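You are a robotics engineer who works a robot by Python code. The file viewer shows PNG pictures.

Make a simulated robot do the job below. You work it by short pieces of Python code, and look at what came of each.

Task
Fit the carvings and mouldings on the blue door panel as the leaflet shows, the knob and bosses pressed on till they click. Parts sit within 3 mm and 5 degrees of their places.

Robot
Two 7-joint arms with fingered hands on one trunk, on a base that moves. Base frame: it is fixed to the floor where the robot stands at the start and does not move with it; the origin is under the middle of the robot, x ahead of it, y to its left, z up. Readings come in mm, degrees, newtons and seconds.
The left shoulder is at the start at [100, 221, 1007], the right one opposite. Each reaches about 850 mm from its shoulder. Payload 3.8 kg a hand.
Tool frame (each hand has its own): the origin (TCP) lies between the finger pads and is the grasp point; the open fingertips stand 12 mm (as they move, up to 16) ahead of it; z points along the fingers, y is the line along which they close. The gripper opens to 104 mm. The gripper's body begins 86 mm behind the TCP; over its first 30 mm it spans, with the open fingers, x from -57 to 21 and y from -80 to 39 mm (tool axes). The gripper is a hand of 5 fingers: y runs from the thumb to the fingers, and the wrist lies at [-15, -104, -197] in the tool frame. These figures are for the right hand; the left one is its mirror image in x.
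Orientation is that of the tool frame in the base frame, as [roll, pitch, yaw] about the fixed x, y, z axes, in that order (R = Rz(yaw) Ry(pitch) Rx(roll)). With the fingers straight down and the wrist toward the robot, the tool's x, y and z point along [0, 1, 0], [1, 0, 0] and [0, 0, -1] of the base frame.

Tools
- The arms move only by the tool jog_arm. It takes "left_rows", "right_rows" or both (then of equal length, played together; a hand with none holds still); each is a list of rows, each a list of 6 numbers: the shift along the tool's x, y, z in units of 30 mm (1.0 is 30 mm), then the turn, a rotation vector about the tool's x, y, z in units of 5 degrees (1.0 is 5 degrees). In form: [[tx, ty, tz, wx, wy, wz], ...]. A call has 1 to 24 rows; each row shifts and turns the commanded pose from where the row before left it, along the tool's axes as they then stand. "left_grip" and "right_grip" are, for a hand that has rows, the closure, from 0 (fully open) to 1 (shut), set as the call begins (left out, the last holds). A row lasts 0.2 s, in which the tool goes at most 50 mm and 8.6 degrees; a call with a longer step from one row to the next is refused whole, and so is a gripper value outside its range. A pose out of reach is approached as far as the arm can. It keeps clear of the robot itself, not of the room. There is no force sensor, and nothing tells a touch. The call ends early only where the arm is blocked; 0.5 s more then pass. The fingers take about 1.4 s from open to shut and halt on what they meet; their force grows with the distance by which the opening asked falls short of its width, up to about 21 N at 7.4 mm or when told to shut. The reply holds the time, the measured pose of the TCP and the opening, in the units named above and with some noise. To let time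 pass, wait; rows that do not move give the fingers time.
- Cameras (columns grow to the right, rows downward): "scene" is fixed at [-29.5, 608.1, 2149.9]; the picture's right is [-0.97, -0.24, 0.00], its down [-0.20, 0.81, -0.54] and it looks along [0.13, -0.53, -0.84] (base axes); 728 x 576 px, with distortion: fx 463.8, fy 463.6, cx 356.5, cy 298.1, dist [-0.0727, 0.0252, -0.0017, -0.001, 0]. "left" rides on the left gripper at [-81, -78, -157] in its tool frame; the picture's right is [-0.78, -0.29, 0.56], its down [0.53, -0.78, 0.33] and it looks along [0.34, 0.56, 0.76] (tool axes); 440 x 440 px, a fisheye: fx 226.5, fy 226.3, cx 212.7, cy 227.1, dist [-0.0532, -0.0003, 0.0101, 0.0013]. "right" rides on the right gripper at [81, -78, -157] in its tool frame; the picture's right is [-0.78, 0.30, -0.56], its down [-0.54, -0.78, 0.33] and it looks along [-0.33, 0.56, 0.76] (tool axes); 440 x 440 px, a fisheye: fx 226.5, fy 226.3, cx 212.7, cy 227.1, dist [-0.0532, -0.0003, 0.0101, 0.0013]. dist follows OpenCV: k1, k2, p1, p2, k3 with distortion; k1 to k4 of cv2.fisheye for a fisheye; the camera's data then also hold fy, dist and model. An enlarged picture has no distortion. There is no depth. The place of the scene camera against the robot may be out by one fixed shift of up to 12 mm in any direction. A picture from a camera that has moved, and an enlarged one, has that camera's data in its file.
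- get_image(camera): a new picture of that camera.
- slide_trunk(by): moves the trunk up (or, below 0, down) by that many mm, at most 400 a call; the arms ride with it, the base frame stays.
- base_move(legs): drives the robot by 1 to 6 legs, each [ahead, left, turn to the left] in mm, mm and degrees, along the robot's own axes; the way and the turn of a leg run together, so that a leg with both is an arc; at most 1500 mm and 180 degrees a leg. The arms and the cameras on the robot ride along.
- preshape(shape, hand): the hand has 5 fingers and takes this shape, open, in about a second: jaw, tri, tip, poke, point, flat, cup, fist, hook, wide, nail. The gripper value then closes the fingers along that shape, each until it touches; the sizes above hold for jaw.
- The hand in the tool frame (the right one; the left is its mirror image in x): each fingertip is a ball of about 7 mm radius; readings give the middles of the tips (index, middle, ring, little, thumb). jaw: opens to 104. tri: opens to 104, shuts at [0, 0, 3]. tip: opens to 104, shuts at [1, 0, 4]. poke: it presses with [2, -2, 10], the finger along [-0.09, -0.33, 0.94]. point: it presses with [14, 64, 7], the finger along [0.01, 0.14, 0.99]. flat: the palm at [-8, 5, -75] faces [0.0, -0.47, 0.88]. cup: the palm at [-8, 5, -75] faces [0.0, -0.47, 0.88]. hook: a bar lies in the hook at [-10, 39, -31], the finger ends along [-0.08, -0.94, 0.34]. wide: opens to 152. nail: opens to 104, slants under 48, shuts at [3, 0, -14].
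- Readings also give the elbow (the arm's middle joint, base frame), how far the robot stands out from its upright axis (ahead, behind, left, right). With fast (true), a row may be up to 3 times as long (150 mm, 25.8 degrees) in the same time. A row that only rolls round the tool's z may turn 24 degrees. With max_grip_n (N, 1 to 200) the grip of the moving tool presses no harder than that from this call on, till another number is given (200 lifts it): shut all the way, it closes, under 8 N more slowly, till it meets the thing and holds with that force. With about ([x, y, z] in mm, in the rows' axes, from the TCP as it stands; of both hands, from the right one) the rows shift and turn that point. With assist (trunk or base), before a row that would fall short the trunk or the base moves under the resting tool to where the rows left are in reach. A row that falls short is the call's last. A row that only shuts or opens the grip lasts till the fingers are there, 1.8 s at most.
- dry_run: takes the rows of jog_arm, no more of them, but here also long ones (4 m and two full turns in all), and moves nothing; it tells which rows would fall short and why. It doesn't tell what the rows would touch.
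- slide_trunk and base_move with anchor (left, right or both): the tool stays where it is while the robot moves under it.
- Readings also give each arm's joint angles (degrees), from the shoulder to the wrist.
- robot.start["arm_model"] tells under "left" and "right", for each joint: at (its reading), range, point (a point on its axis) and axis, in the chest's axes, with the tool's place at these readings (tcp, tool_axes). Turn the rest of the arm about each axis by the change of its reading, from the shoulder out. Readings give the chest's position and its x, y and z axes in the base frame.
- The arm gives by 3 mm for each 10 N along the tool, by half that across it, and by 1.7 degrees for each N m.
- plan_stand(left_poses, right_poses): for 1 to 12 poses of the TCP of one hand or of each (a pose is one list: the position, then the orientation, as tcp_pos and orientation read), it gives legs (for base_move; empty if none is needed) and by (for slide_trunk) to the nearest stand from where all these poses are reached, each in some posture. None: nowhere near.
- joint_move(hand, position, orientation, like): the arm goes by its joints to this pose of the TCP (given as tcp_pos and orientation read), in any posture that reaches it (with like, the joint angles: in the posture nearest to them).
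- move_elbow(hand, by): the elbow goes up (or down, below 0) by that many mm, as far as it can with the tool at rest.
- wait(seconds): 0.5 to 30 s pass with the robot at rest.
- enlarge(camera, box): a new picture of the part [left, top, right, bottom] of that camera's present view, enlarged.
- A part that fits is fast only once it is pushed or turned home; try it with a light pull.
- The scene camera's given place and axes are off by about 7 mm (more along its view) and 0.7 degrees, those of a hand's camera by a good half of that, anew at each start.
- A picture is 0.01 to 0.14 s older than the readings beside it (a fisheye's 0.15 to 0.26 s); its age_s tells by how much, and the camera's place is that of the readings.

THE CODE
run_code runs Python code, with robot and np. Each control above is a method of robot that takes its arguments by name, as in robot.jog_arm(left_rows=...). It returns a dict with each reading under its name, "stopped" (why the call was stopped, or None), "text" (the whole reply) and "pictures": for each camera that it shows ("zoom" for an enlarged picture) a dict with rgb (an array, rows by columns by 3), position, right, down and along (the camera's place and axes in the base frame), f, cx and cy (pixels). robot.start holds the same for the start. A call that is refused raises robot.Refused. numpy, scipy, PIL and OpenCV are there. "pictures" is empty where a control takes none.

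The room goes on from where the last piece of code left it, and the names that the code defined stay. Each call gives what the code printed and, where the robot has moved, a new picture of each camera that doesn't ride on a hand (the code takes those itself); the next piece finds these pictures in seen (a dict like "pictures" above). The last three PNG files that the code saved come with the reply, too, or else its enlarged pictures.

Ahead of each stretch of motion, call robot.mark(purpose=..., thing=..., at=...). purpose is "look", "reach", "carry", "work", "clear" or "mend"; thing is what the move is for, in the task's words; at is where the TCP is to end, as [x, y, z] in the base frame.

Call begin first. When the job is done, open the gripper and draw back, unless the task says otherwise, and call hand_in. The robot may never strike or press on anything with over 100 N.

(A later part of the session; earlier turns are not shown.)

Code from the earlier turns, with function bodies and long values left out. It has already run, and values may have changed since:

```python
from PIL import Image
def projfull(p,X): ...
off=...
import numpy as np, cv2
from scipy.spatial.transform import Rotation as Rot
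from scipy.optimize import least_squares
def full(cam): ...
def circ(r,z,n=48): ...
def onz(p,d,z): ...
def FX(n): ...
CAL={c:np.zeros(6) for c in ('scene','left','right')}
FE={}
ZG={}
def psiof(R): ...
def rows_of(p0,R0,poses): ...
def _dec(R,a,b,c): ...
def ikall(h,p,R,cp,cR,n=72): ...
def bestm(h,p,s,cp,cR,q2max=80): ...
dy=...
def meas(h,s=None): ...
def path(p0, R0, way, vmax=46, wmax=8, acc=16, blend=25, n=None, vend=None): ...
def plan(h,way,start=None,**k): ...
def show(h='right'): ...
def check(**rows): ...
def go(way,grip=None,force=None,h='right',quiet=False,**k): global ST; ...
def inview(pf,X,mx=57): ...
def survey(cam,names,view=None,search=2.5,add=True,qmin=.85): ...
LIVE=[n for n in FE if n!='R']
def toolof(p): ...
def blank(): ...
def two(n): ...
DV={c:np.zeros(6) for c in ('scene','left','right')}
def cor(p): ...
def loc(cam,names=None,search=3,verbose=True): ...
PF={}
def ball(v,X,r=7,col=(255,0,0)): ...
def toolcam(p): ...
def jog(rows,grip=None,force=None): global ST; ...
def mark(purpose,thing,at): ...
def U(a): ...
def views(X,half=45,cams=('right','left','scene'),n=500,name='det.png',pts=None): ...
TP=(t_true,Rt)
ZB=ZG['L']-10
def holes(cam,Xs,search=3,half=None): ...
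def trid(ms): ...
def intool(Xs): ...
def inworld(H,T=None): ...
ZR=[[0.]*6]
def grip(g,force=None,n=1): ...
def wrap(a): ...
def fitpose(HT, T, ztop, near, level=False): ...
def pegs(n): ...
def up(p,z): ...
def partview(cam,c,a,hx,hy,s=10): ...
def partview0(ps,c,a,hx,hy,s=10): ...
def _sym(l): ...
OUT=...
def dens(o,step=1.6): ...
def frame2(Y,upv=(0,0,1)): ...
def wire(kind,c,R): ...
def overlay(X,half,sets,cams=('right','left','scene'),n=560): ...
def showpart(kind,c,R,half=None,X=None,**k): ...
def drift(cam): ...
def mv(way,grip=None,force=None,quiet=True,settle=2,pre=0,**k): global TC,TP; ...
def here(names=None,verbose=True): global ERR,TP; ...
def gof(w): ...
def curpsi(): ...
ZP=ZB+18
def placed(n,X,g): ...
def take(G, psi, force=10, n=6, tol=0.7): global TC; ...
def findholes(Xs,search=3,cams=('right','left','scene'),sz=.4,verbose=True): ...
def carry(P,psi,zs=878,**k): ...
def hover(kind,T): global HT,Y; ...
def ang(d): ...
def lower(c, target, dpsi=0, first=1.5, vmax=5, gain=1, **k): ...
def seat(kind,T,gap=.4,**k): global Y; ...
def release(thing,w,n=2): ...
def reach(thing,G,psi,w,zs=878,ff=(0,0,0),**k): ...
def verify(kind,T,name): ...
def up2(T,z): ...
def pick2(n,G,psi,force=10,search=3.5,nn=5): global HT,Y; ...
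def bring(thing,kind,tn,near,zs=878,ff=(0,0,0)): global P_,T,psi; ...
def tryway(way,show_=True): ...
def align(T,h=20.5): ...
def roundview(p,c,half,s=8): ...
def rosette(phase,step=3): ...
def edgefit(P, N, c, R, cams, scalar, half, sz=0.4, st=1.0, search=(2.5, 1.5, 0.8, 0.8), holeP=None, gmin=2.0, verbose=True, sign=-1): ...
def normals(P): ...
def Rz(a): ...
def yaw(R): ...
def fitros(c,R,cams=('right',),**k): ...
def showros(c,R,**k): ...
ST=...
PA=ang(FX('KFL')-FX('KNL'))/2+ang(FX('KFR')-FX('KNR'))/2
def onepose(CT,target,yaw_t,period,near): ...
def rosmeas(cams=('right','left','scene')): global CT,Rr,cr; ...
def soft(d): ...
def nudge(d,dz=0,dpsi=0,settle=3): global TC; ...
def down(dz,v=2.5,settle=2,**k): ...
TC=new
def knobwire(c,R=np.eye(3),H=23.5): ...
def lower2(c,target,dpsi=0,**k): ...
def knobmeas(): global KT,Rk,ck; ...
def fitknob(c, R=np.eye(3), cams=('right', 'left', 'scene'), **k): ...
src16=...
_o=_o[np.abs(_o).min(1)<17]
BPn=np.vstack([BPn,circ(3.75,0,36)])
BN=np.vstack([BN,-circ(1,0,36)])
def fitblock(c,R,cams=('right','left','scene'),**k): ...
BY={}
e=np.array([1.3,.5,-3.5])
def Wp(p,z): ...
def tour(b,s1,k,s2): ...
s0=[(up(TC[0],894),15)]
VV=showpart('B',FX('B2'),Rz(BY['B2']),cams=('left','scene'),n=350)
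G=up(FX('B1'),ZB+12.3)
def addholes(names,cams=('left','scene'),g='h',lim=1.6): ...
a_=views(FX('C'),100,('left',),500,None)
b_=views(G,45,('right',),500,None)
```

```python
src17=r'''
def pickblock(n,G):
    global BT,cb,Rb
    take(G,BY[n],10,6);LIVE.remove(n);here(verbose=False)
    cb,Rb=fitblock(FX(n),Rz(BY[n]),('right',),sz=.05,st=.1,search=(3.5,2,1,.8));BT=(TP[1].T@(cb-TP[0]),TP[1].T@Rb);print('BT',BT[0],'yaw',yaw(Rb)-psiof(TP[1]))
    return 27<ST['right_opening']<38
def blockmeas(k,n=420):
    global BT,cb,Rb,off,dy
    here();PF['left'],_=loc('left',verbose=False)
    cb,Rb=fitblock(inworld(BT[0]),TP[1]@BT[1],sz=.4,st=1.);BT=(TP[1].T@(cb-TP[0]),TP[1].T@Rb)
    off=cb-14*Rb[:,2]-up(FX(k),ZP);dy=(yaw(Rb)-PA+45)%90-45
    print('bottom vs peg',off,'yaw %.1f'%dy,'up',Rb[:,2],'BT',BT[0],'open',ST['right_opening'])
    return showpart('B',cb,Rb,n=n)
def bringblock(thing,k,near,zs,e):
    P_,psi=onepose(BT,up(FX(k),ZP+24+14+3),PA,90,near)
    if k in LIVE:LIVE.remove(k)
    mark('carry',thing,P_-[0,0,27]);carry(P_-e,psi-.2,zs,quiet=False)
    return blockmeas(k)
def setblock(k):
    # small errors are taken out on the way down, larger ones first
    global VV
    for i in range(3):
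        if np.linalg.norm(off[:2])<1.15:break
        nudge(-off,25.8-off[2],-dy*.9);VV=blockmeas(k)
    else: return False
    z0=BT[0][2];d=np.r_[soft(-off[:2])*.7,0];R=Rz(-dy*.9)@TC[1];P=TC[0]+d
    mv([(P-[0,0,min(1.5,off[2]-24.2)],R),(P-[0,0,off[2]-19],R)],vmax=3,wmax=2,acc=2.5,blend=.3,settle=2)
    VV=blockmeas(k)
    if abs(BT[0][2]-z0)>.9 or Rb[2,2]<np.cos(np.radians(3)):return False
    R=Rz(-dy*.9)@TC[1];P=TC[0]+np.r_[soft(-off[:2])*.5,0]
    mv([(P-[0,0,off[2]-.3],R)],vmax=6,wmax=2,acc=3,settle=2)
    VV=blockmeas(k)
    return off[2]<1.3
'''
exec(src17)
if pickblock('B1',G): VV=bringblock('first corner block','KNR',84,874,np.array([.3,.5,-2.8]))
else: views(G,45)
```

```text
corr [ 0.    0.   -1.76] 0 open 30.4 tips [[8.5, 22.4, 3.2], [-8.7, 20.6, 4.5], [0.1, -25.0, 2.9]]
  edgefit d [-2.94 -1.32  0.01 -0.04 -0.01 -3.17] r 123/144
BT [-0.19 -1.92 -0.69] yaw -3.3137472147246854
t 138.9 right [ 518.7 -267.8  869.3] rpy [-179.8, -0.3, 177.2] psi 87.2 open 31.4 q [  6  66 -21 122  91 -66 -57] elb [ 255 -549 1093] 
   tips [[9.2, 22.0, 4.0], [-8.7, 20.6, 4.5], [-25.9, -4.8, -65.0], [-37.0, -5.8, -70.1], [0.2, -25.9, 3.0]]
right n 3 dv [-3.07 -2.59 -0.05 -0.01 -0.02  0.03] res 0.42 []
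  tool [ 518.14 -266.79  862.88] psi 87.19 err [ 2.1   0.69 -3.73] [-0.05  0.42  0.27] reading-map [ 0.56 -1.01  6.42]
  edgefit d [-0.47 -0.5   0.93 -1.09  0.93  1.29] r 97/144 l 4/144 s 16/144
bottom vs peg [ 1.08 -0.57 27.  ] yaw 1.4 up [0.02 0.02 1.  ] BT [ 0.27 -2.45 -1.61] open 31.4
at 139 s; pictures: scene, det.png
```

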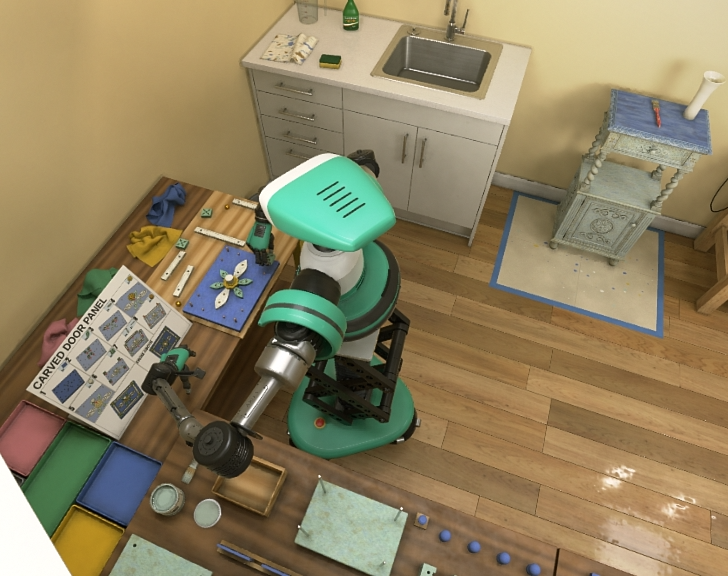

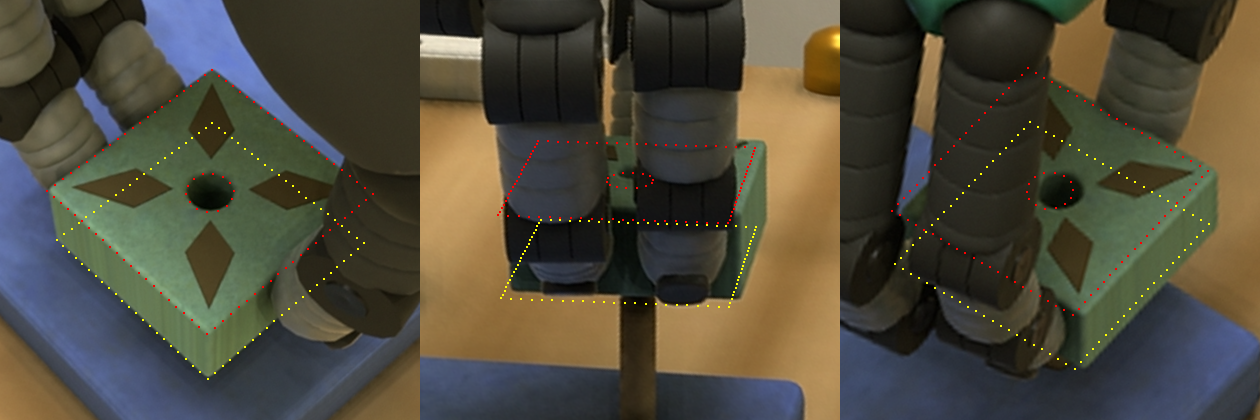

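```python
DV['right']=np.zeros(6)
ms=survey('right',LIVE,search=4.5,add=False,qmin=.6)
print(' '.join('%s%s q%.2f'%(n,np.round((onz(m['p'],m['d'],FX(n)[2])-FX(n))[:2],1),m['q']) for n,m in ms))
pr=full('right');im=cv2.resize(pr['rgb'],(660,660),interpolation=cv2.INTER_CUBIC)
for n in LIVE:
    u=projfull(pr,FX(n))[0]*1.5;cv2.circle(im,(int(u[0]),int(u[1])),5,(255,0,0) if inview(pr,FX(n)) else (0,0,255),1)
Image.fromarray(im).save('det0.png')
c2,R2=fitblock(cb+[-1.7,0,.7],Rz(PA),('left','scene'),sz=1,st=.5,search=(1.5,1,.8));print(c2-14*R2[:,2]-up(FX('KNR'),ZP),yaw(R2)-PA)
VV=showpart('B',c2,R2,n=420,cams=('left','scene'))
```

```text
M3b[ 5.1 -1.2] q1.00 M3t[ 5.  -0.9] q0.96 B2[ 5.3 -1.1] q1.00 KFR[ 5.3 -1.2] q0.74 pNl[ 5.3 -2.6] q0.88 pLn[ 5.2 -2.6] q0.89 pRf[ 5.2 -1.3] q0.89
  edgefit d [-0.28  0.41  0.91  0.15  0.    1.97] l 48/144 s 73/144
[-0.65  0.13 28.61] 1.9681962593965405
at 139 s; pictures: det0.png, det.png
```

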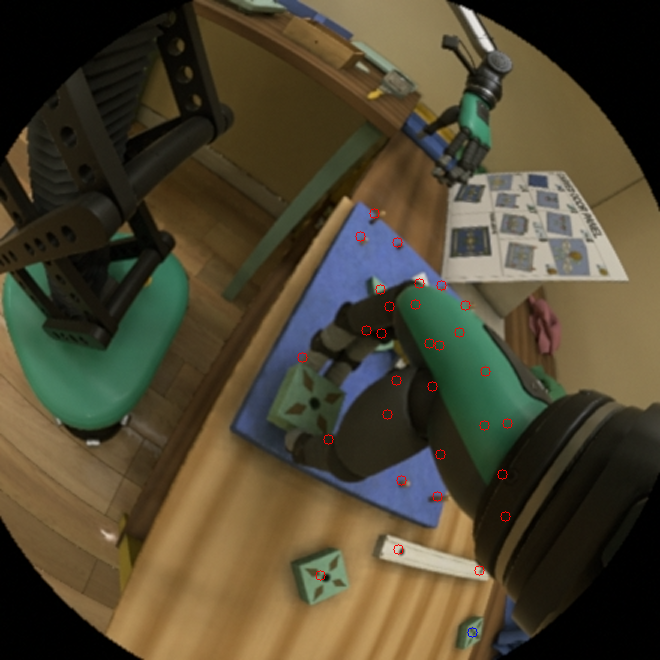

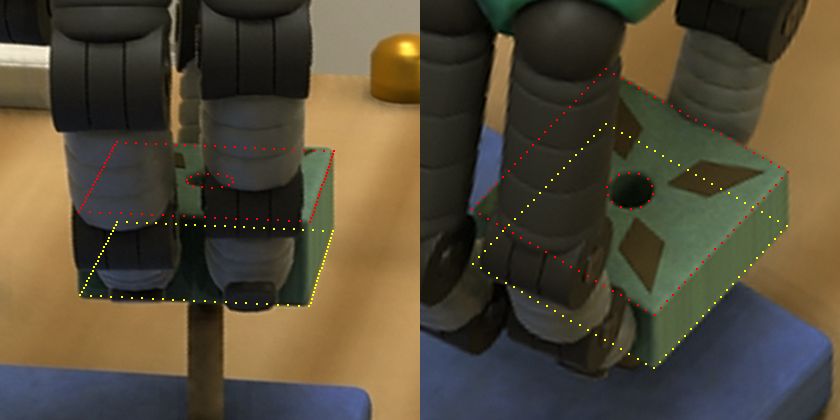

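```python
src18=r'''
def loc(cam,names=None,search=5.5,verbose=True):
    DV[cam]=np.zeros(6);pri=np.array([2,2,2,.12,.12,.12] if cam=='right' else [.8,.8,.8,.12,.12,.12] if cam=='left' else [.2,.2,.2,.02,.02,.02])
    for sr in ((search,1.5) if cam=='right' else (3,)):
        ms=survey(cam,names or LIVE,search=sr,add=False)
        if len(ms)<2:print(cam,'loc: only',len(ms));return full(cam),ms
        p=ms[0][1]['p'];X=np.array([FX(n) for n,m in ms]);dc=np.array([m['dc'] for n,m in ms])
        def rr(d):
            d=d+CAL[cam];Xc=Rot.from_rotvec(-np.radians(d[3:])).apply((X-p['g_pos'])@p['g_R']-d[:3]);return np.cross(Xc,dc)
        def res(d):
            r=rr(d).ravel()/.15;return np.r_[np.sign(r)*np.sqrt(4*np.log1p(r*r/4)),d/pri]
        r0=least_squares(lambda d:np.r_[rr(d).ravel()/.5,d/pri],np.zeros(6),loss='soft_l1')
        r=least_squares(res,r0.x);DV[cam]=r.x;e=np.linalg.norm(rr(r.x),axis=1)
    if verbose or np.median(e)>.25 or len(ms)<4:print(cam,'n',len(ms),'dv',r.x,'res %.2f'%np.median(e),[(n,round(float(a),1)) for (n,m),a in zip(ms,e) if a>.6])
    return full(cam),ms
'''
exec(src18)
VV=blockmeas('KNR')
if abs(off[2]-28.5)<1.2 and np.linalg.norm(off[:2])<1.5: print(setblock('KNR'))
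```

```text
right n 6 dv [-3.63 -4.13 -2.43  0.03 -0.07  0.04] res 0.11 []
  tool [ 515.88 -266.9   864.84] psi 87.22 err [-0.16  0.58 -1.77] [-0.04  0.48  0.3 ] reading-map [ 2.82 -0.9   4.46]
  edgefit d [ 0.27  0.31 -0.5   0.26 -0.22  0.15] r 97/144 l 44/144 s 73/144
bottom vs peg [-0.87 -0.3  28.45] yaw 1.5 up [0.02 0.01 1.  ] BT [ 0.01 -2.12 -1.11] open 31.4
right n 7 dv [-1.89 -3.89 -0.32  0.1  -0.08  0.06] res 0.08 []
  tool [ 516.41 -265.99  855.45] psi 85.88 err [ 0.03  1.38 -1.71] [-0.01  0.46  0.35] reading-map [ 2.39 -0.01  5.85]
  edgefit d [ 0.03  0.08 -0.11  0.25  0.22 -0.68] r 94/144 l 41/144 s 80/144
bottom vs peg [-0.42  0.77 18.95] yaw -0.5 up [0.02 0.01 1.  ] BT [-0.02 -2.04 -1.  ] open 30.8
right n 9 dv [-0.94 -3.57 -1.86  0.04 -0.11 -0.01] res 0.08 []
  tool [ 516.16 -267.45  836.75] psi 85.87 err [-0.34  0.13 -1.76] [-0.09  0.54 -0.08] reading-map [1.84 0.05 5.35]
  edgefit d [-0.07  0.44 -0.19  0.13 -1.57 -0.49] r 102/144 l 39/144 s 38/144
bottom vs peg [-0.37 -0.23  0.06] yaw -1.0 up [-0.01  0.01  1.  ] BT [ 0.08 -1.6  -0.8 ] open 30.9
True
at 142 s; pictures: scene, det.png
```

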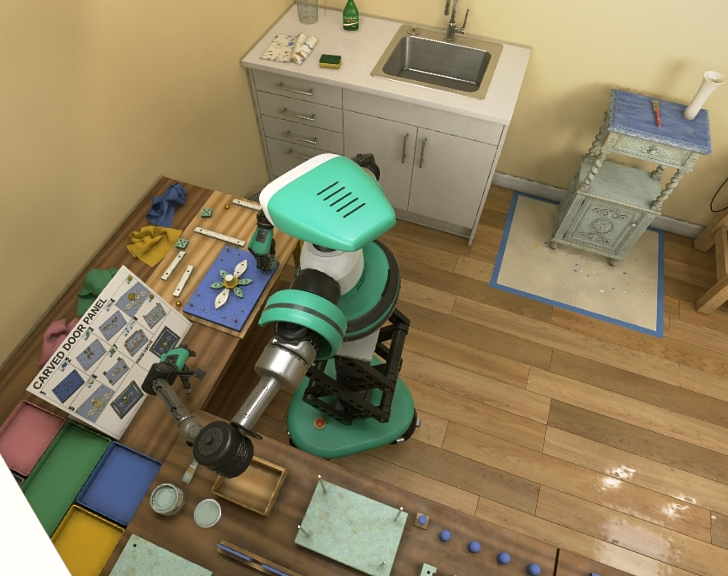

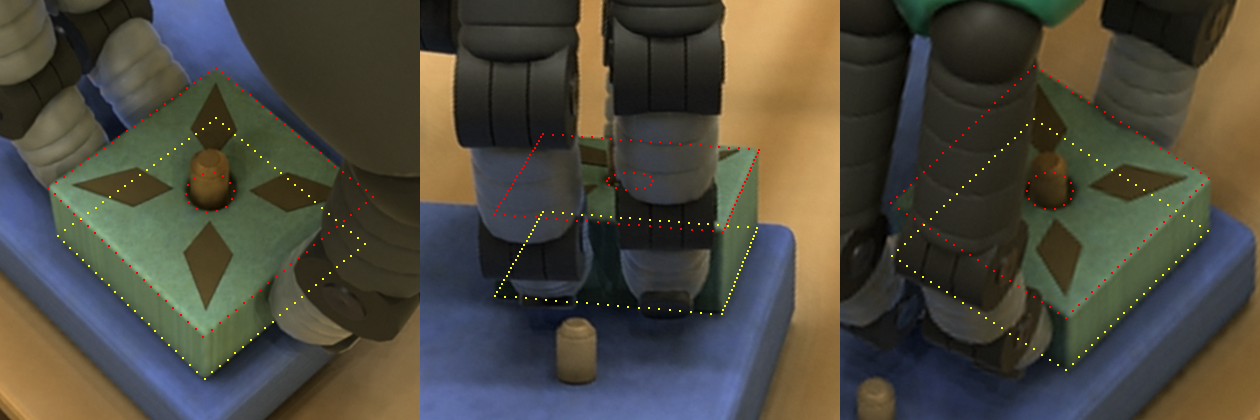

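```python
def truing(thing,w=44):
    global TC
    if abs(dy)>.7:
        new=(TC[0],Rz(-dy*.9)@TC[1]);jog(rows_of(*TC,[new])+ZR);TC=new
    release(thing,w)
def checkblock(k,cams=('left','scene','right')):
    c_,R_=fitblock(up(FX(k),ZP+14),Rz(PA),cams,sz=1,st=.3,verbose=False);print(k,'block',c_-up(FX(k),ZP),'yaw %.1f'%(yaw(R_)-PA));return c_,R_
def reachblock(thing,n,zs,e):
    global G
    G=up(FX(n),ZB+12.3);mark('reach',thing,G)
    mv([(up(TC[0],zs),curpsi()),(up(G-e,zs),BY[n]),(G-e+[0,0,.3],BY[n])],grip=gof(48),vend=6,settle=3,quiet=False)
    here();PF['left'],_=loc('left',verbose=False)
truing('first corner block')
reachblock('second corner block','B2',872,np.array([.3,.5,-2.2]))
c_,R_=checkblock('KNR')
a_=views(c_,45,('left',),400,None);b_=views(G,45,('right',),400,None)
Image.fromarray(np.hstack([v['rgb'] for v in a_+b_])).save('det.png')
```

```text
open 44.9 tips [[9.7, 29.4, 4.8], [-9.0, 29.9, 4.1], [-0.3, -30.8, 2.7]] tcp [518.2, -267.4, 841.8]
t 147.4 right [ 594.9 -376.2  822.3] rpy [-179.5, 0.1, 122.4] psi 32.4 open 47.8 q [-10  72 -11 114  68 -39  -9] elb [ 221 -560 1115] 
   tips [[8.7, 31.1, 3.8], [-9.1, 31.4, 4.1], [-25.3, -6.8, -54.6], [-35.5, -7.8, -62.2], [-0.2, -31.7, 2.8]]
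right n 22 dv [-1.8  -0.45 -1.36 -0.12  0.   -0.03] res 0.14 []
  tool [ 592.98 -376.56  817.91] psi 32.39 err [ 1.75 -1.25 -2.4 ] [-0.26  0.36  0.22] reading-map [1.92 0.36 4.39]
KNR block [-0.11 -0.37 13.86] yaw 0.3
at 147 s; pictures: scene, det.png
```

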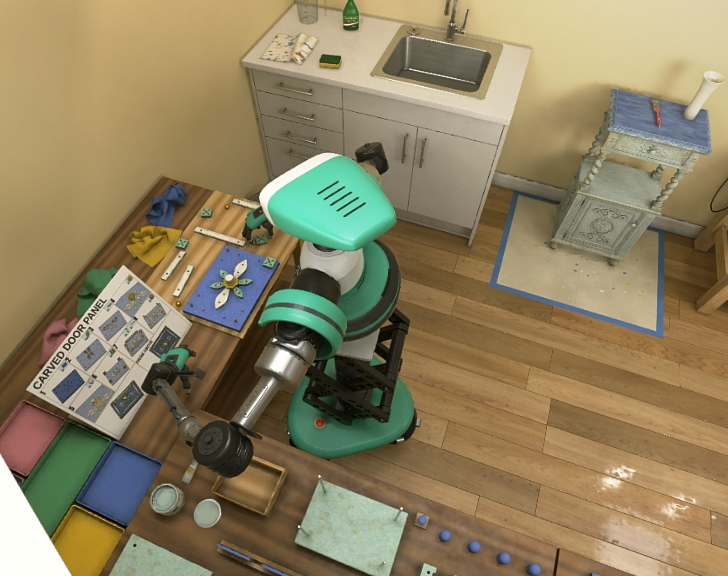

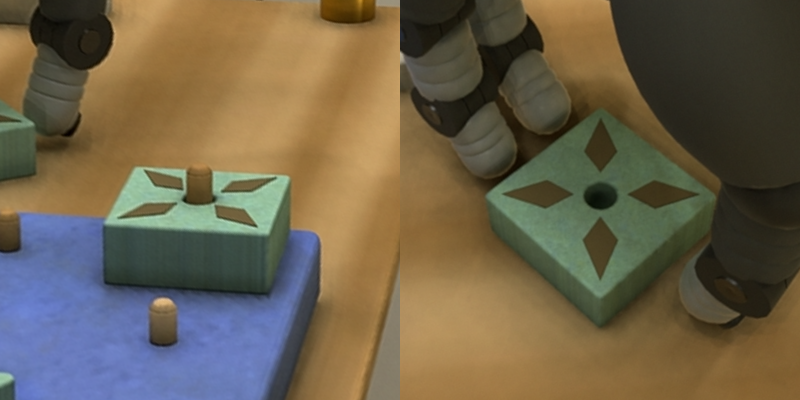

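```python
if pickblock('B2',G):
    VV=bringblock('second corner block','KNL',-6,894,np.array([1.3,1.3,-3.3]))
else: views(G,45)
```

```text
corr [-1.45  1.75  0.  ] 0 open 32.6 tips [[9.1, 22.5, 3.9], [-9.6, 23.7, 3.9], [0.5, -24.6, 2.9]]
  edgefit d [-0.02 -0.92  0.   -0.04 -0.    0.95] r 124/144
BT [-1.44 -0.08 -1.11] yaw 0.7012090463203364
t 152.8 right [544.3 -19.  868.2] rpy [-179.9, 0.3, 83.4] psi -6.6 open 32.7 q [  23    9  -62  117  -14 -104   64] elb [ 326 -306  948] 
   tips [[9.1, 22.5, 3.9], [-9.6, 23.7, 3.9], [-24.5, -4.7, -64.6], [-37.3, -6.2, -70.1], [0.5, -24.6, 2.9]]
right n 10 dv [-1.56 -0.34 -1.11  0.04  0.   -0.  ] res 0.08 []
  tool [543.68 -18.63 862.83] psi -6.68 err [ 1.34  1.28 -3.86] [-0.23 -0.09  0.42] reading-map [ 0.62 -0.37  5.37]
  edgefit d [-0.54  0.23  0.48 -0.87  1.74 -0.28] r 96/144 l 101/144 s 14/144
bottom vs peg [-0.8  -0.07 26.92] yaw -0.1 up [0.02 0.02 1.  ] BT [-1.28 -0.64 -1.58] open 32.7
at 153 s; pictures: scene, det.png
```

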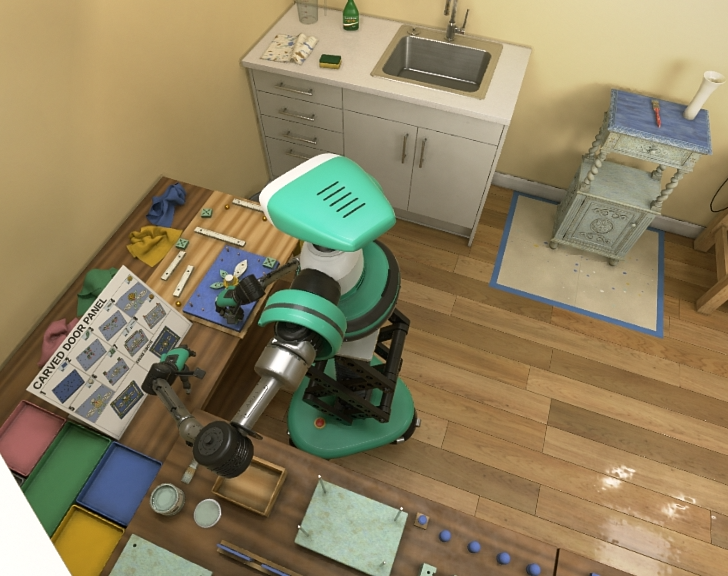

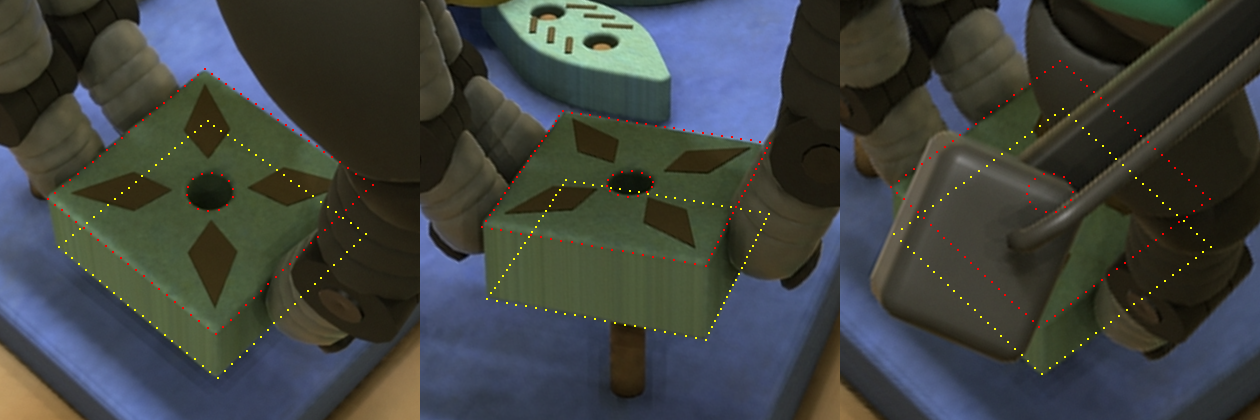

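```python
ok=setblock('KNL');print(ok)
Image.open('det.png').save('det0.png')
X=np.array([900,-283,ZB+5.])
pts=np.vstack([circ(6.5,ZB+8,24)+[872.4+31,-283+s,0] for s in (-9,9)]+[circ(6.5,ZB,24)+[872.4+31,-283+s,0] for s in (-9,9)])
VV=overlay(X,60,[(pts[:48],(255,0,0)),(pts[48:],(0,0,255))],n=500)
```

```text
right n 10 dv [ 0.44  0.07 -0.37 -0.02  0.01  0.02] res 0.07 []
  tool [544.23 -19.09 855.88] psi -6.65 err [ 1.58  0.79 -2.89] [-0.16 -0.04  0.39] reading-map [ 0.47 -0.21  4.52]
  edgefit d [ 0.28 -0.35 -0.58 -0.54  0.12 -0.29] r 98/144 l 95/144 s 6/144
bottom vs peg [-0.01 -0.99 19.39] yaw -0.3 up [0.02 0.03 1.  ] BT [-1.59 -0.33 -1.  ] open 32.7
right n 9 dv [-0.41 -1.01 -0.99 -0.02  0.01 -0.11] res 0.06 []
  tool [543.83 -19.11 835.86] psi -6.67 err [ 1.19  0.5  -3.81] [-0.23 -0.06  0.06] reading-map [ 0.37 -0.39  5.64]
  edgefit d [-0.41  0.4   0.66  0.35 -0.69 -0.04] r 99/144 l 97/144 s 17/144
bottom vs peg [-0.64 -0.54  0.03] yaw -0.4 up [0.01 0.02 1.  ] BT [-1.24 -0.78 -1.66] open 32.7
True
at 156 s; pictures: scene, det0.png, det.png
```

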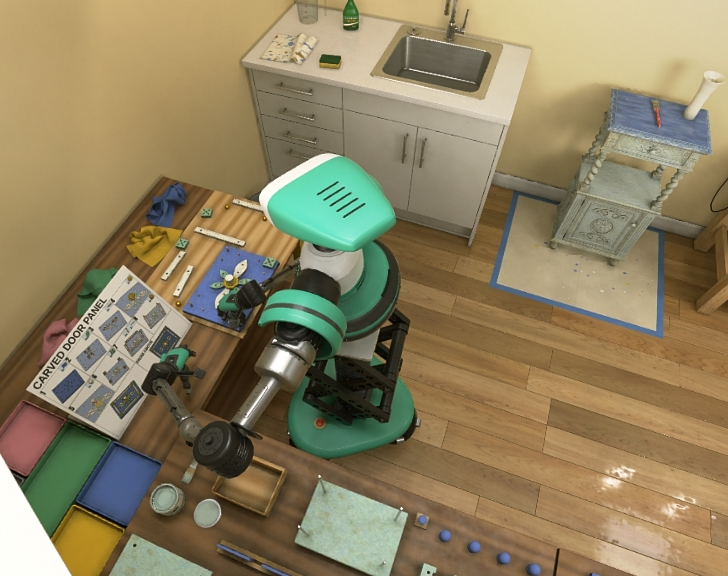

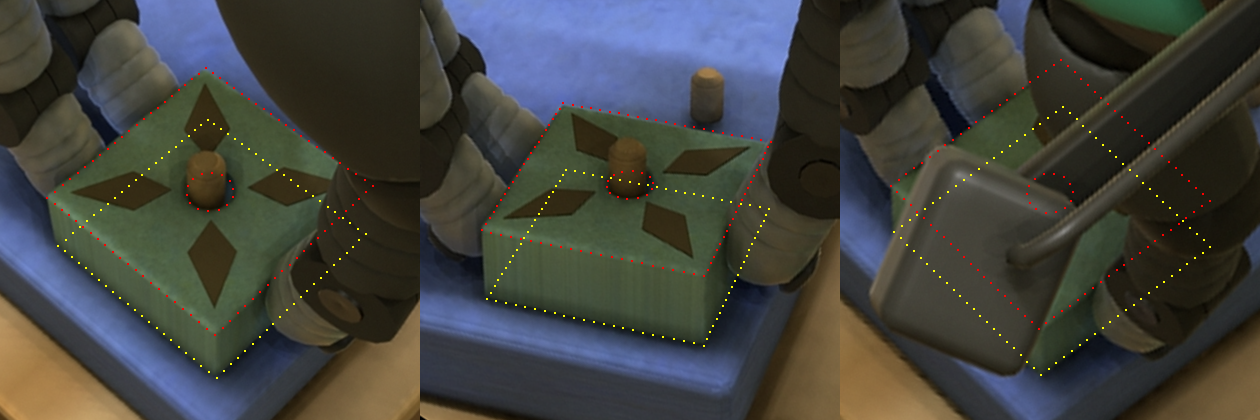

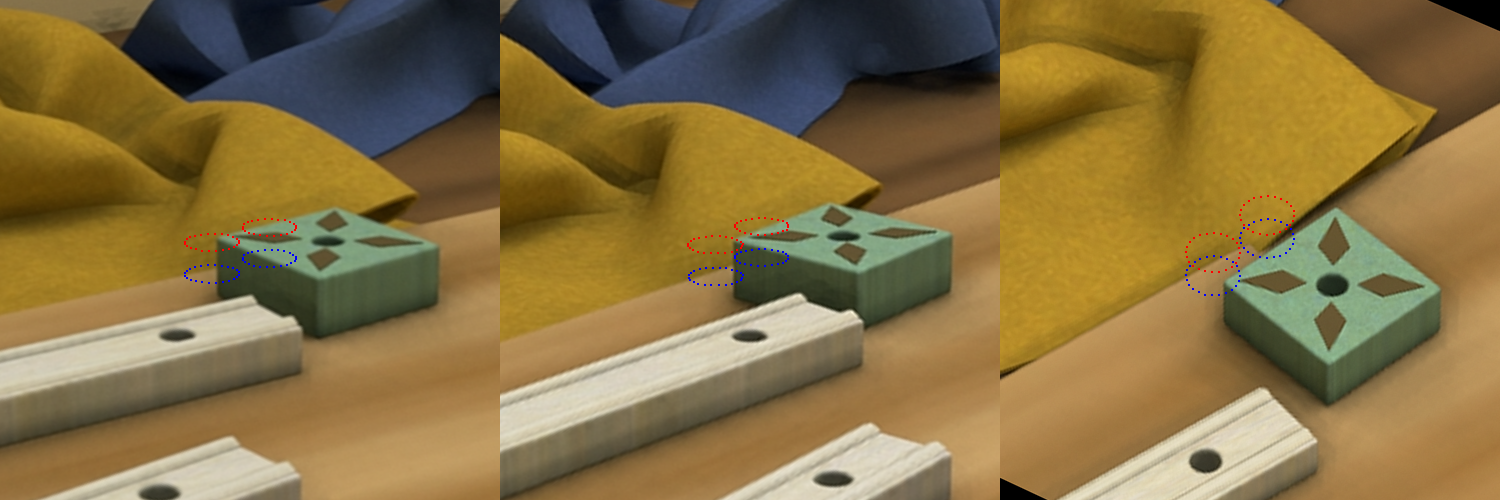

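```python
def reachblock(thing,n,zs,e,h=12.3,w=48):
    global G
    G=up(FX(n),ZB+h);mark('reach',thing,G)
    mv([(up(TC[0],zs),curpsi()),(up(G-e,zs-6),BY[n]),(G-e+[0,0,.3],BY[n])],grip=None if w is None else gof(w),vend=6,settle=3,quiet=False)
    here();PF['left'],_=loc('left',verbose=False)
truing('second corner block',46)
reachblock('third corner block','B3',898,np.array([1.5,.5,-4]),h=13.8,w=None)
c_,R_=checkblock('KNL',('left','scene'))
a_=views(c_,45,('left',),400,None);b_=views(G,45,('right',),400,None)
Image.fromarray(np.hstack([v['rgb'] for v in a_+b_])).save('det.png')
```

```text
open 45.4 tips [[9.1, 29.9, 4.1], [-8.4, 30.4, 4.5], [0.0, -30.7, 3.0]] tcp [544.3, -19.5, 841.4]
t 160.9 right [ 873.6 -282.9  825.5] rpy [-179.8, 0.3, 88.8] psi -1.2 open 45.7 q [ 51  16 -32  52  23 -55  17] elb [ 449 -355 1042] 
   tips [[9.1, 29.9, 4.1], [-8.4, 30.4, 4.5], [-24.7, -6.7, -54.9], [-37.2, -8.1, -62.2], [0.0, -30.7, 3.0]]
right n 6 dv [ 0.54  1.03 -0.23 -0.01 -0.02  0.04] res 0.07 []
  tool [ 872.78 -283.47  820.06] psi -1.05 err [ 1.85  0.43 -3.55] [-0.2   0.12  0.02] reading-map [0.82 0.57 5.44]
KNL block [-0.46  0.04 14.25] yaw 0.1
at 161 s; pictures: scene, det.png
```

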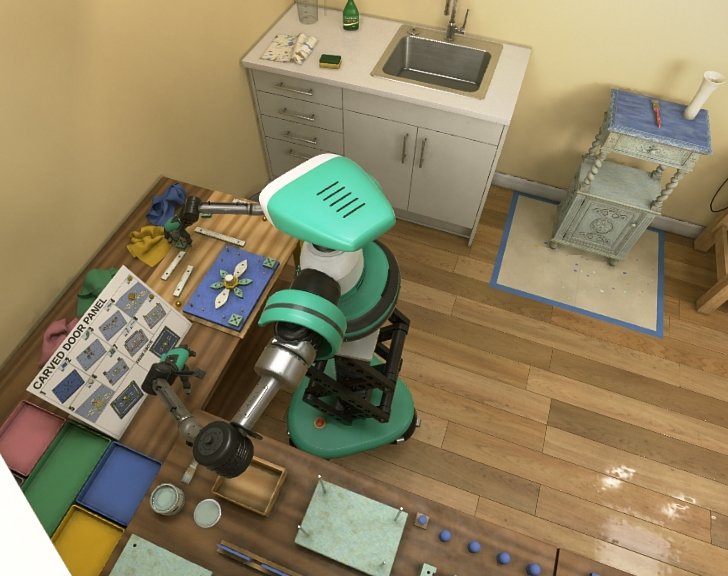

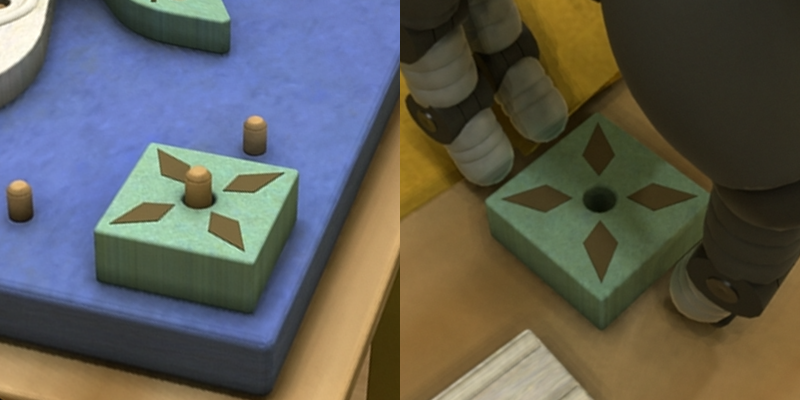

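```python
if pickblock('B3',G):
    VV=bringblock('third corner block','KFL',-6,880,np.array([1.4,1.3,-3.6]))
    Image.open('det.png').save('det0.png')
    VV=views([730,-10,900],130,('left','scene'),450)
else: views(G,45)
```

```text
corr [ 0.    0.   -0.75] 0 open 32.4 tips [[8.1, 23.5, 4.4], [-8.7, 22.2, 3.8], [0.2, -24.4, 2.5]]
  edgefit d [-0.3   0.48  0.   -0.04  0.02 -0.46] r 123/144
BT [ 0.39 -0.99 -0.27] yaw -0.4700719537486042
t 166.9 right [714.7 -39.6 868.5] rpy [-179.7, 0.5, 84.1] psi -5.9 open 31.8 q [ 40   6 -51  89   1 -87  55] elb [ 407 -292  996] 
   tips [[8.8, 22.8, 4.5], [-8.7, 22.2, 3.8], [-24.5, -5.5, -65.8], [-37.6, -5.2, -69.7], [0.2, -24.4, 2.5]]
right n 14 dv [-0.12 -1.38 -0.52 -0.03  0.04 -0.06] res 0.10 []
  tool [713.8  -39.08 863.72] psi -5.84 err [ 1.44  1.09 -4.12] [-0.3   0.35  0.08] reading-map [ 0.9  -0.52  4.78]
  edgefit d [-0.2   0.44  0.32 -1.01  1.02 -0.25] r 101/144 l 82/144 s 65/144
bottom vs peg [-0.45 -0.05 26.81] yaw -0.4 up [0.02 0.02 1.  ] BT [ 0.81 -1.23 -0.59] open 31.8
at 167 s; pictures: scene, det0.png, det.png
```

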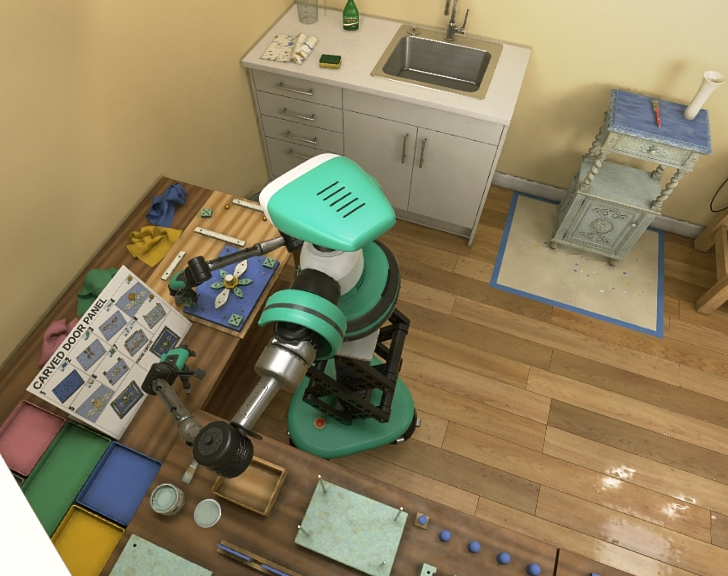

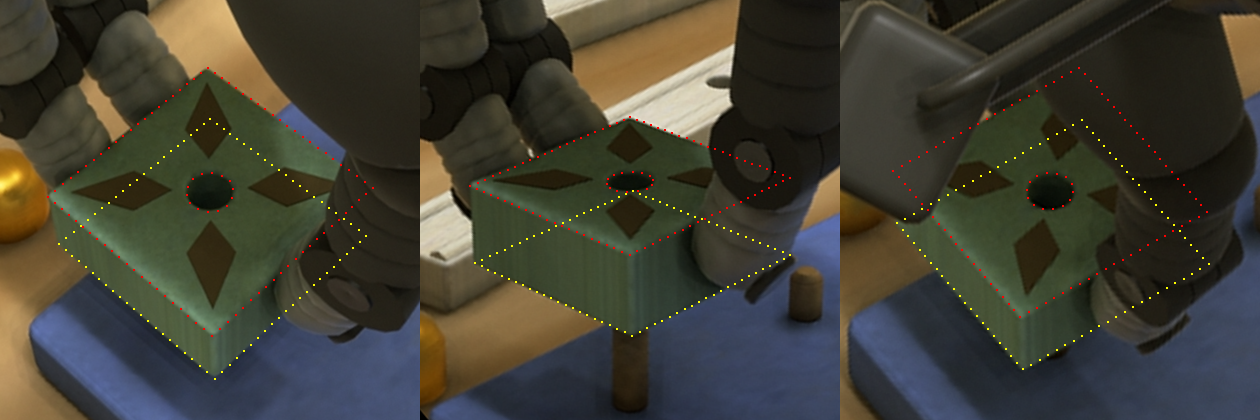

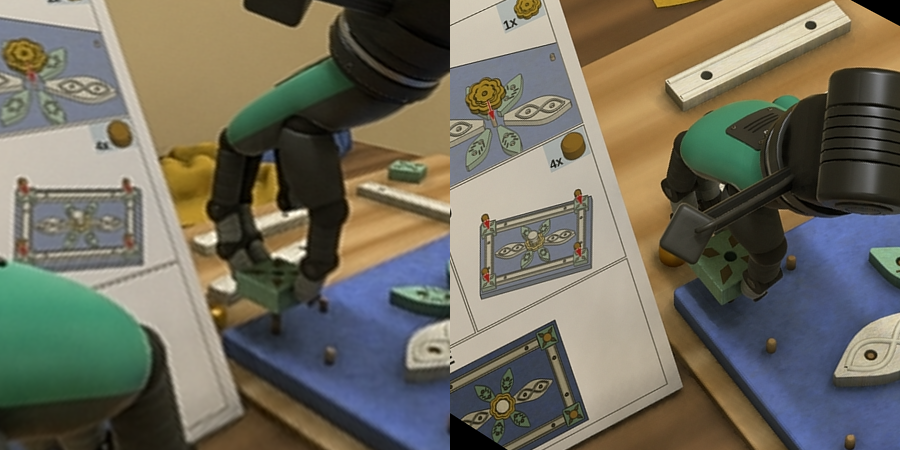

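```python
ok=setblock('KFL');print(ok)
if ok:
    truing('third corner block',45)
    reachblock('fourth corner block','B4',880,np.array([1.5,-.5,-3.5]),w=None)
    c_,R_=checkblock('KFL',('left','scene'))
    if np.linalg.norm((TP[0]-G)[:2])<3 and abs(TP[0][2]-G[2])<2.5 and pickblock('B4',G):
        VV=bringblock('fourth corner block','KFR',-6,880,np.array([1.5,.8,-3.4]))
    else: views(G,45)
```

```text
right n 13 dv [-0.8  -0.81 -0.64 -0.06  0.03 -0.01] res 0.10 []
  tool [713.56 -39.53 856.36] psi -5.32 err [ 1.03  0.61 -3.66] [-0.31  0.34  0.27] reading-map [ 0.94 -1.27  5.14]
  edgefit d [-0.04  0.04  0.02  0.2   0.05 -0.23] r 108/144 l 85/144 s 60/144
bottom vs peg [-0.75 -0.43 19.47] yaw -0.1 up [0.02 0.02 1.  ] BT [ 0.85 -1.28 -0.61] open 31.8
right n 12 dv [-0.59  0.29  0.23 -0.08 -0.05 -0.05] res 0.08 []
  tool [714.22 -39.13 837.33] psi -5.41 err [ 1.49  0.9  -3.52] [-0.26  0.3   0.11] reading-map [ 0.98 -0.27  4.57]
  edgefit d [-0.14 -0.13  0.01 -0.06 -0.2  -0.03] r 98/144 l 79/144 s 37/144
bottom vs peg [-0.17 -0.16  0.45] yaw -0.2 up [0.02 0.02 1.  ] BT [ 0.71 -1.41 -0.62] open 31.7
True
open 45.2 tips [[8.8, 29.8, 3.9], [-9.3, 29.8, 5.1], [0.6, -31.6, 4.0]] tcp [715.9, -38.9, 842.0]
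t 175.2 right [ 850.3 -447.3  823.8] rpy [-179.6, 0.1, 104.5] psi 14.5 open 45.2 q [ 54  30 -27  39  57 -52 -29] elb [ 434 -422 1076] 
   tips [[8.8, 29.8, 3.9], [-9.3, 29.8, 5.1], [-24.9, -7.0, -54.9], [-36.7, -8.5, -60.5], [0.6, -31.6, 4.0]]
right n 4 dv [ 0.47  0.14 -0.59  0.07 -0.03  0.04] res 0.04 []
  tool [ 849.54 -448.22  818.  ] psi 14.51 err [ 2.62  0.21 -3.6 ] [-0.14  0.24  0.14] reading-map [0.76 0.92 5.8 ]
KFL block [-0.1   0.   14.24] yaw 0.8
corr [-1.12 -0.71  0.  ] 0 open 31.5 tips [[8.9, 23.2, 3.4], [-8.7, 23.2, 3.8], [0.6, -24.6, 2.6]]
right n 3 dv [ 0.64  0.34 -0.16 -0.02  0.01 -0.07] res 0.03 []
  edgefit d [-1.04 -0.53  0.01 -0.06 -0.03  0.44] r 109/144
BT [ 0.48 -0.93 -1.86] yaw 0.3197245180899362
t 179.6 right [ 688.5 -288.5  867.7] rpy [-179.5, 0.1, 83.7] psi -6.3 open 31.5 q [ 22  43 -30 113  22 -76  45] elb [ 315 -473 1014] 
   tips [[8.9, 23.2, 3.4], [-8.7, 23.2, 3.8], [-25.6, -5.0, -64.6], [-37.3, -5.3, -70.9], [0.6, -24.6, 2.6]]
right n 16 dv [-1.24  0.51 -0.68  0.06  0.1   0.02] res 0.19 []
  tool [ 686.35 -288.78  862.31] psi -6.30 err [ 1.14 -0.05 -3.73] [-0.11  0.36  0.42] reading-map [2.15 0.28 5.39]
  edgefit d [-0.16  0.04  0.48 -2.35  0.24 -0.58] r 114/144 l 92/144 s 90/144
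bottom vs peg [-0.6  -1.4  27.16] yaw -0.4 up [0.01 0.04 1.  ] BT [ 0.51 -1.1  -2.33] open 31.5
at 180 s; pictures: scene, det.png
```

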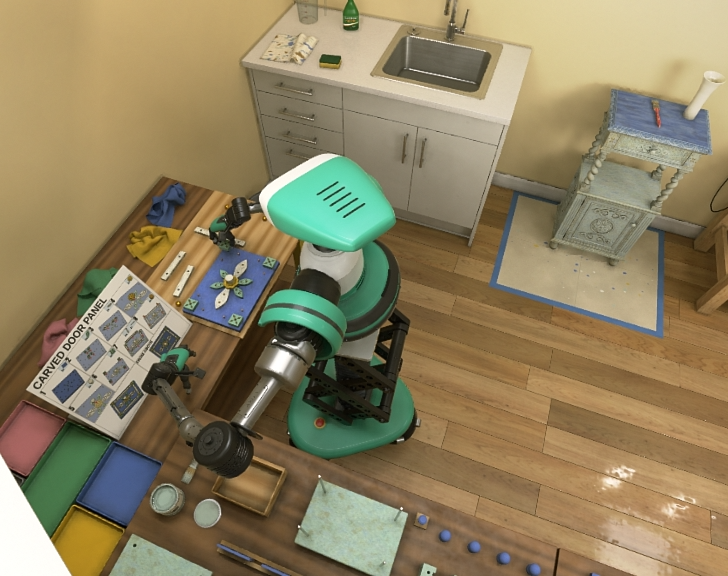

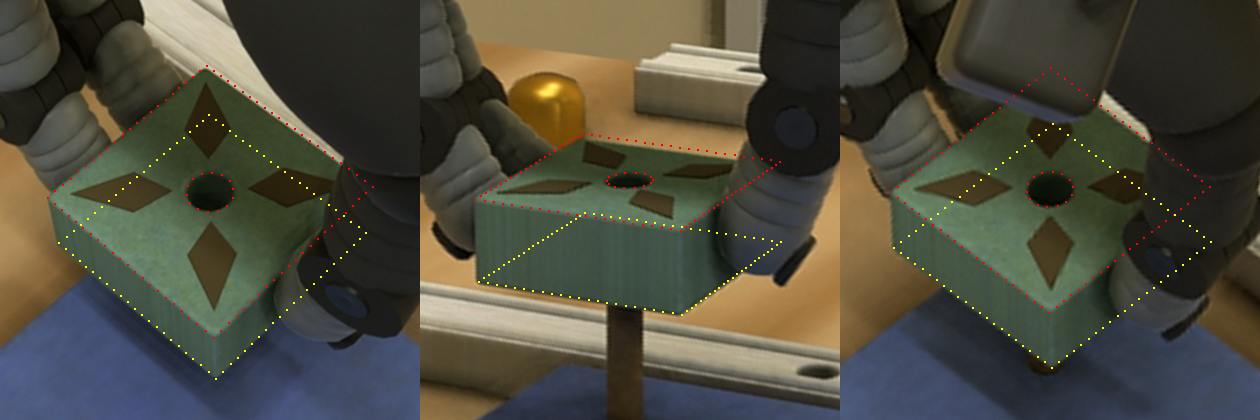

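```python
ok=setblock('KFR');print(ok)
MT={'far':('pFr','pFl'),'near':('pNr','pNl'),'left':('pLn','pLf'),'right':('pRn','pRf')}
def mid(k): return (FX(MT[k][0])+FX(MT[k][1]))/2
def tourm(n,s1,k,s2,o1=0,o2=0):
    a=two(n)[0]+o1*U(s1+90);b=mid(k)+o1*U(s2+90)
    return [(Wp(a,890),s1),(Wp(a,816.5),s1),(Wp(a,890),s1),(Wp(b,890),s2),(Wp(b,834),s2),(Wp(b,890),s2)]
s0=[(up(TC[0],894),-6)]
for n in ('M1','M2','M3','M4'):print(n,two(n))
for k in ('left','right'):
    for o in (-25,25):tryway(s0+tourm('M1',1.5,k,83.8,o));tryway(s0+tourm('M2',-6.5,k,83.8,o))
for k in ('far','near'):tryway(s0+tourm('M3',83.8,k,-6.2));tryway(s0+tourm('M4',83.8,k,-6.2))
```

```text
nudge [ 0.33  0.77 -1.36]
right n 16 dv [ 0.36  1.32 -0.34  0.03  0.09 -0.  ] res 0.21 []
  tool [ 686.72 -288.59  861.98] psi -6.28 err [ 1.18 -0.63 -2.7 ] [-0.1   0.33  0.11] reading-map [1.38 0.59 4.72]
  edgefit d [ 0.11  0.13 -0.04 -0.24  0.49 -0.52] r 101/144 l 97/144 s 21/144
bottom vs peg [-0.24 -1.13 26.8 ] yaw -0.9 up [0.01 0.05 1.  ] BT [ 0.65 -1.   -2.3 ] open 32.4
nudge [ 0.13  0.62 -1.  ]
right n 16 dv [-1.27  0.25  0.15  0.05  0.03 -0.03] res 0.19 []
  tool [ 687.13 -287.01  860.16] psi -5.45 err [ 1.45  0.33 -3.53] [ 0.01 -0.17  0.16] reading-map [ 1.77 -0.69  4.64]
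  edgefit d [ 0.02 -0.    0.1  -0.11  0.11  0.09] r 125/144 l 91/144 s 84/144
bottom vs peg [ 0.25  0.42 25.06] yaw 0.1 up [0.01 0.05 1.  ] BT [ 0.65 -0.98 -2.39] open 32.4
right n 16 dv [ 0.23  0.25 -0.58  0.03  0.11 -0.05] res 0.20 []
  tool [ 686.87 -287.45  853.63] psi -5.48 err [ 1.29  0.06 -4.  ] [ 0.02 -0.08  0.18] reading-map [ 1.63 -0.65  4.27]
  edgefit d [-0.01  0.11  0.01  0.66 -0.02 -0.03] r 119/144 l 90/144 s 94/144
bottom vs peg [-0.03  0.26 18.54] yaw -0.0 up [0.01 0.04 1.  ] BT [ 0.76 -1.   -2.4 ] open 32.2
right n 15 dv [-0.54  0.59 -0.13  0.08  0.1  -0.05] res 0.17 []
  tool [ 687.69 -287.71  836.13] psi -5.45 err [ 2.11 -0.14 -3.26] [ 0.06 -0.11  0.2 ] reading-map [ 1.41 -0.09  5.17]
  edgefit d [-0.56  0.04  0.07 -0.09 -0.22  0.05] r 108/144 l 90/144 s 79/144
bottom vs peg [0.3  0.02 1.11] yaw 0.1 up [0.   0.04 1.  ] BT [ 0.75 -1.56 -2.48] open 32.2
True
M1 (array([ 792.93, -132.56,  815.55]), np.float64(-88.9591928295011), np.float64(81.10483466238404))
M2 (array([ 859.63, -184.99,  815.55]), np.float64(-96.50875054885334), np.float64(81.17687177462334))
M3 (array([ 750.4 , -351.45,  815.55]), np.float64(-6.270627837061255), np.float64(161.55232333529153))
M4 (array([ 667.18, -524.44,  815.55]), np.float64(-6.18629057102254), np.float64(161.4728558560518))
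every row is in reach
every row is in reach
every row is in reach
every row is in reach
every row is in reach
every row is in reach
every row is in reach
every row is in reach
every row is in reach
every row is in reach
every row is in reach
every row is in reach
at 184 s; pictures: scene, det.png
```

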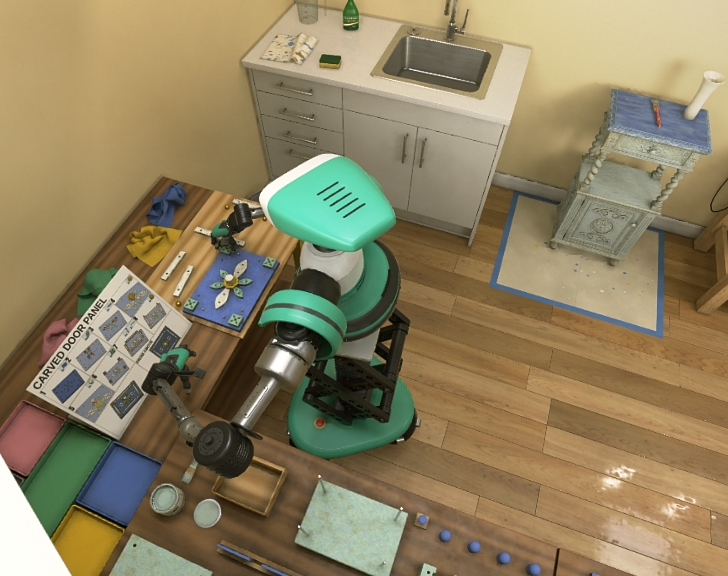

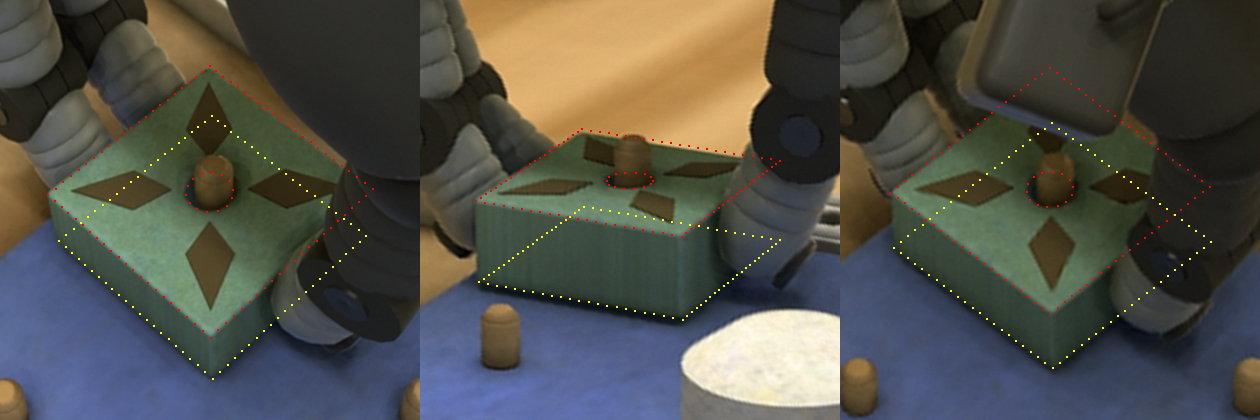

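```python
def reachm(thing,n,psi,o,zs,e,w=34):
    global G
    c,a,_=two(n);psi=psi+wrap((a-90-psi)*2)/2;G=up(c-o*U(psi+90),ZB+11.2);mark('reach',thing,G)
    mv([(up(TC[0],min(zs,TC[0][2]+16)),curpsi())],settle=0,acc=12)
    mv([(up(TC[0],zs),curpsi()),(up(G-e,zs-6),psi),(G-e+[0,0,.5],psi)],grip=gof(w),vend=6,settle=3,quiet=False)
    here();PF['left'],_=loc('left',verbose=False);return psi
truing('fourth corner block',44)
psi=reachm('far long moulding','M3',84,0,872,np.array([1.2,.5,-3.3]))
c_,R_=checkblock('KFR',('left','scene','right'))
for n in ('KNL','KNR','KFL'):checkblock(n,('left','scene'))
VV=views(G,110,n=450)
```

```text
open 43.9 tips [[8.8, 29.1, 4.6], [-8.1, 29.1, 4.4], [-0.2, -29.8, 3.2]] tcp [689.5, -288.1, 841.2]
t 190.4 right [ 750.6 -351.7  821.8] rpy [-179.5, -0.4, 173.7] psi 83.7 open 32.6 q [ 54  32 -36  45  84 -83 -89] elb [ 432 -425 1070] 
   tips [[8.6, 24.4, 3.5], [-8.2, 23.6, 3.6], [-24.3, -7.7, -55.4], [-35.8, -8.3, -61.4], [0.2, -24.6, 3.5]]
right n 15 dv [-2.31 -1.11 -2.04  0.11 -0.16  0.03] res 0.12 []
  tool [ 749.57 -351.92  817.24] psi 83.72 err [ 0.37  0.03 -3.27] [-0.16  0.58 -0.01] reading-map [1.03 0.22 4.56]
KFR block [ 0.33 -0.11 13.91] yaw 1.1
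KNL block [-0.51  0.05 14.28] yaw 0.1
KNR block [-0.12 -0.35 13.87] yaw 0.2
KFL block [-0.11 -0.   14.25] yaw 0.8
at 190 s; pictures: scene, det.png
```

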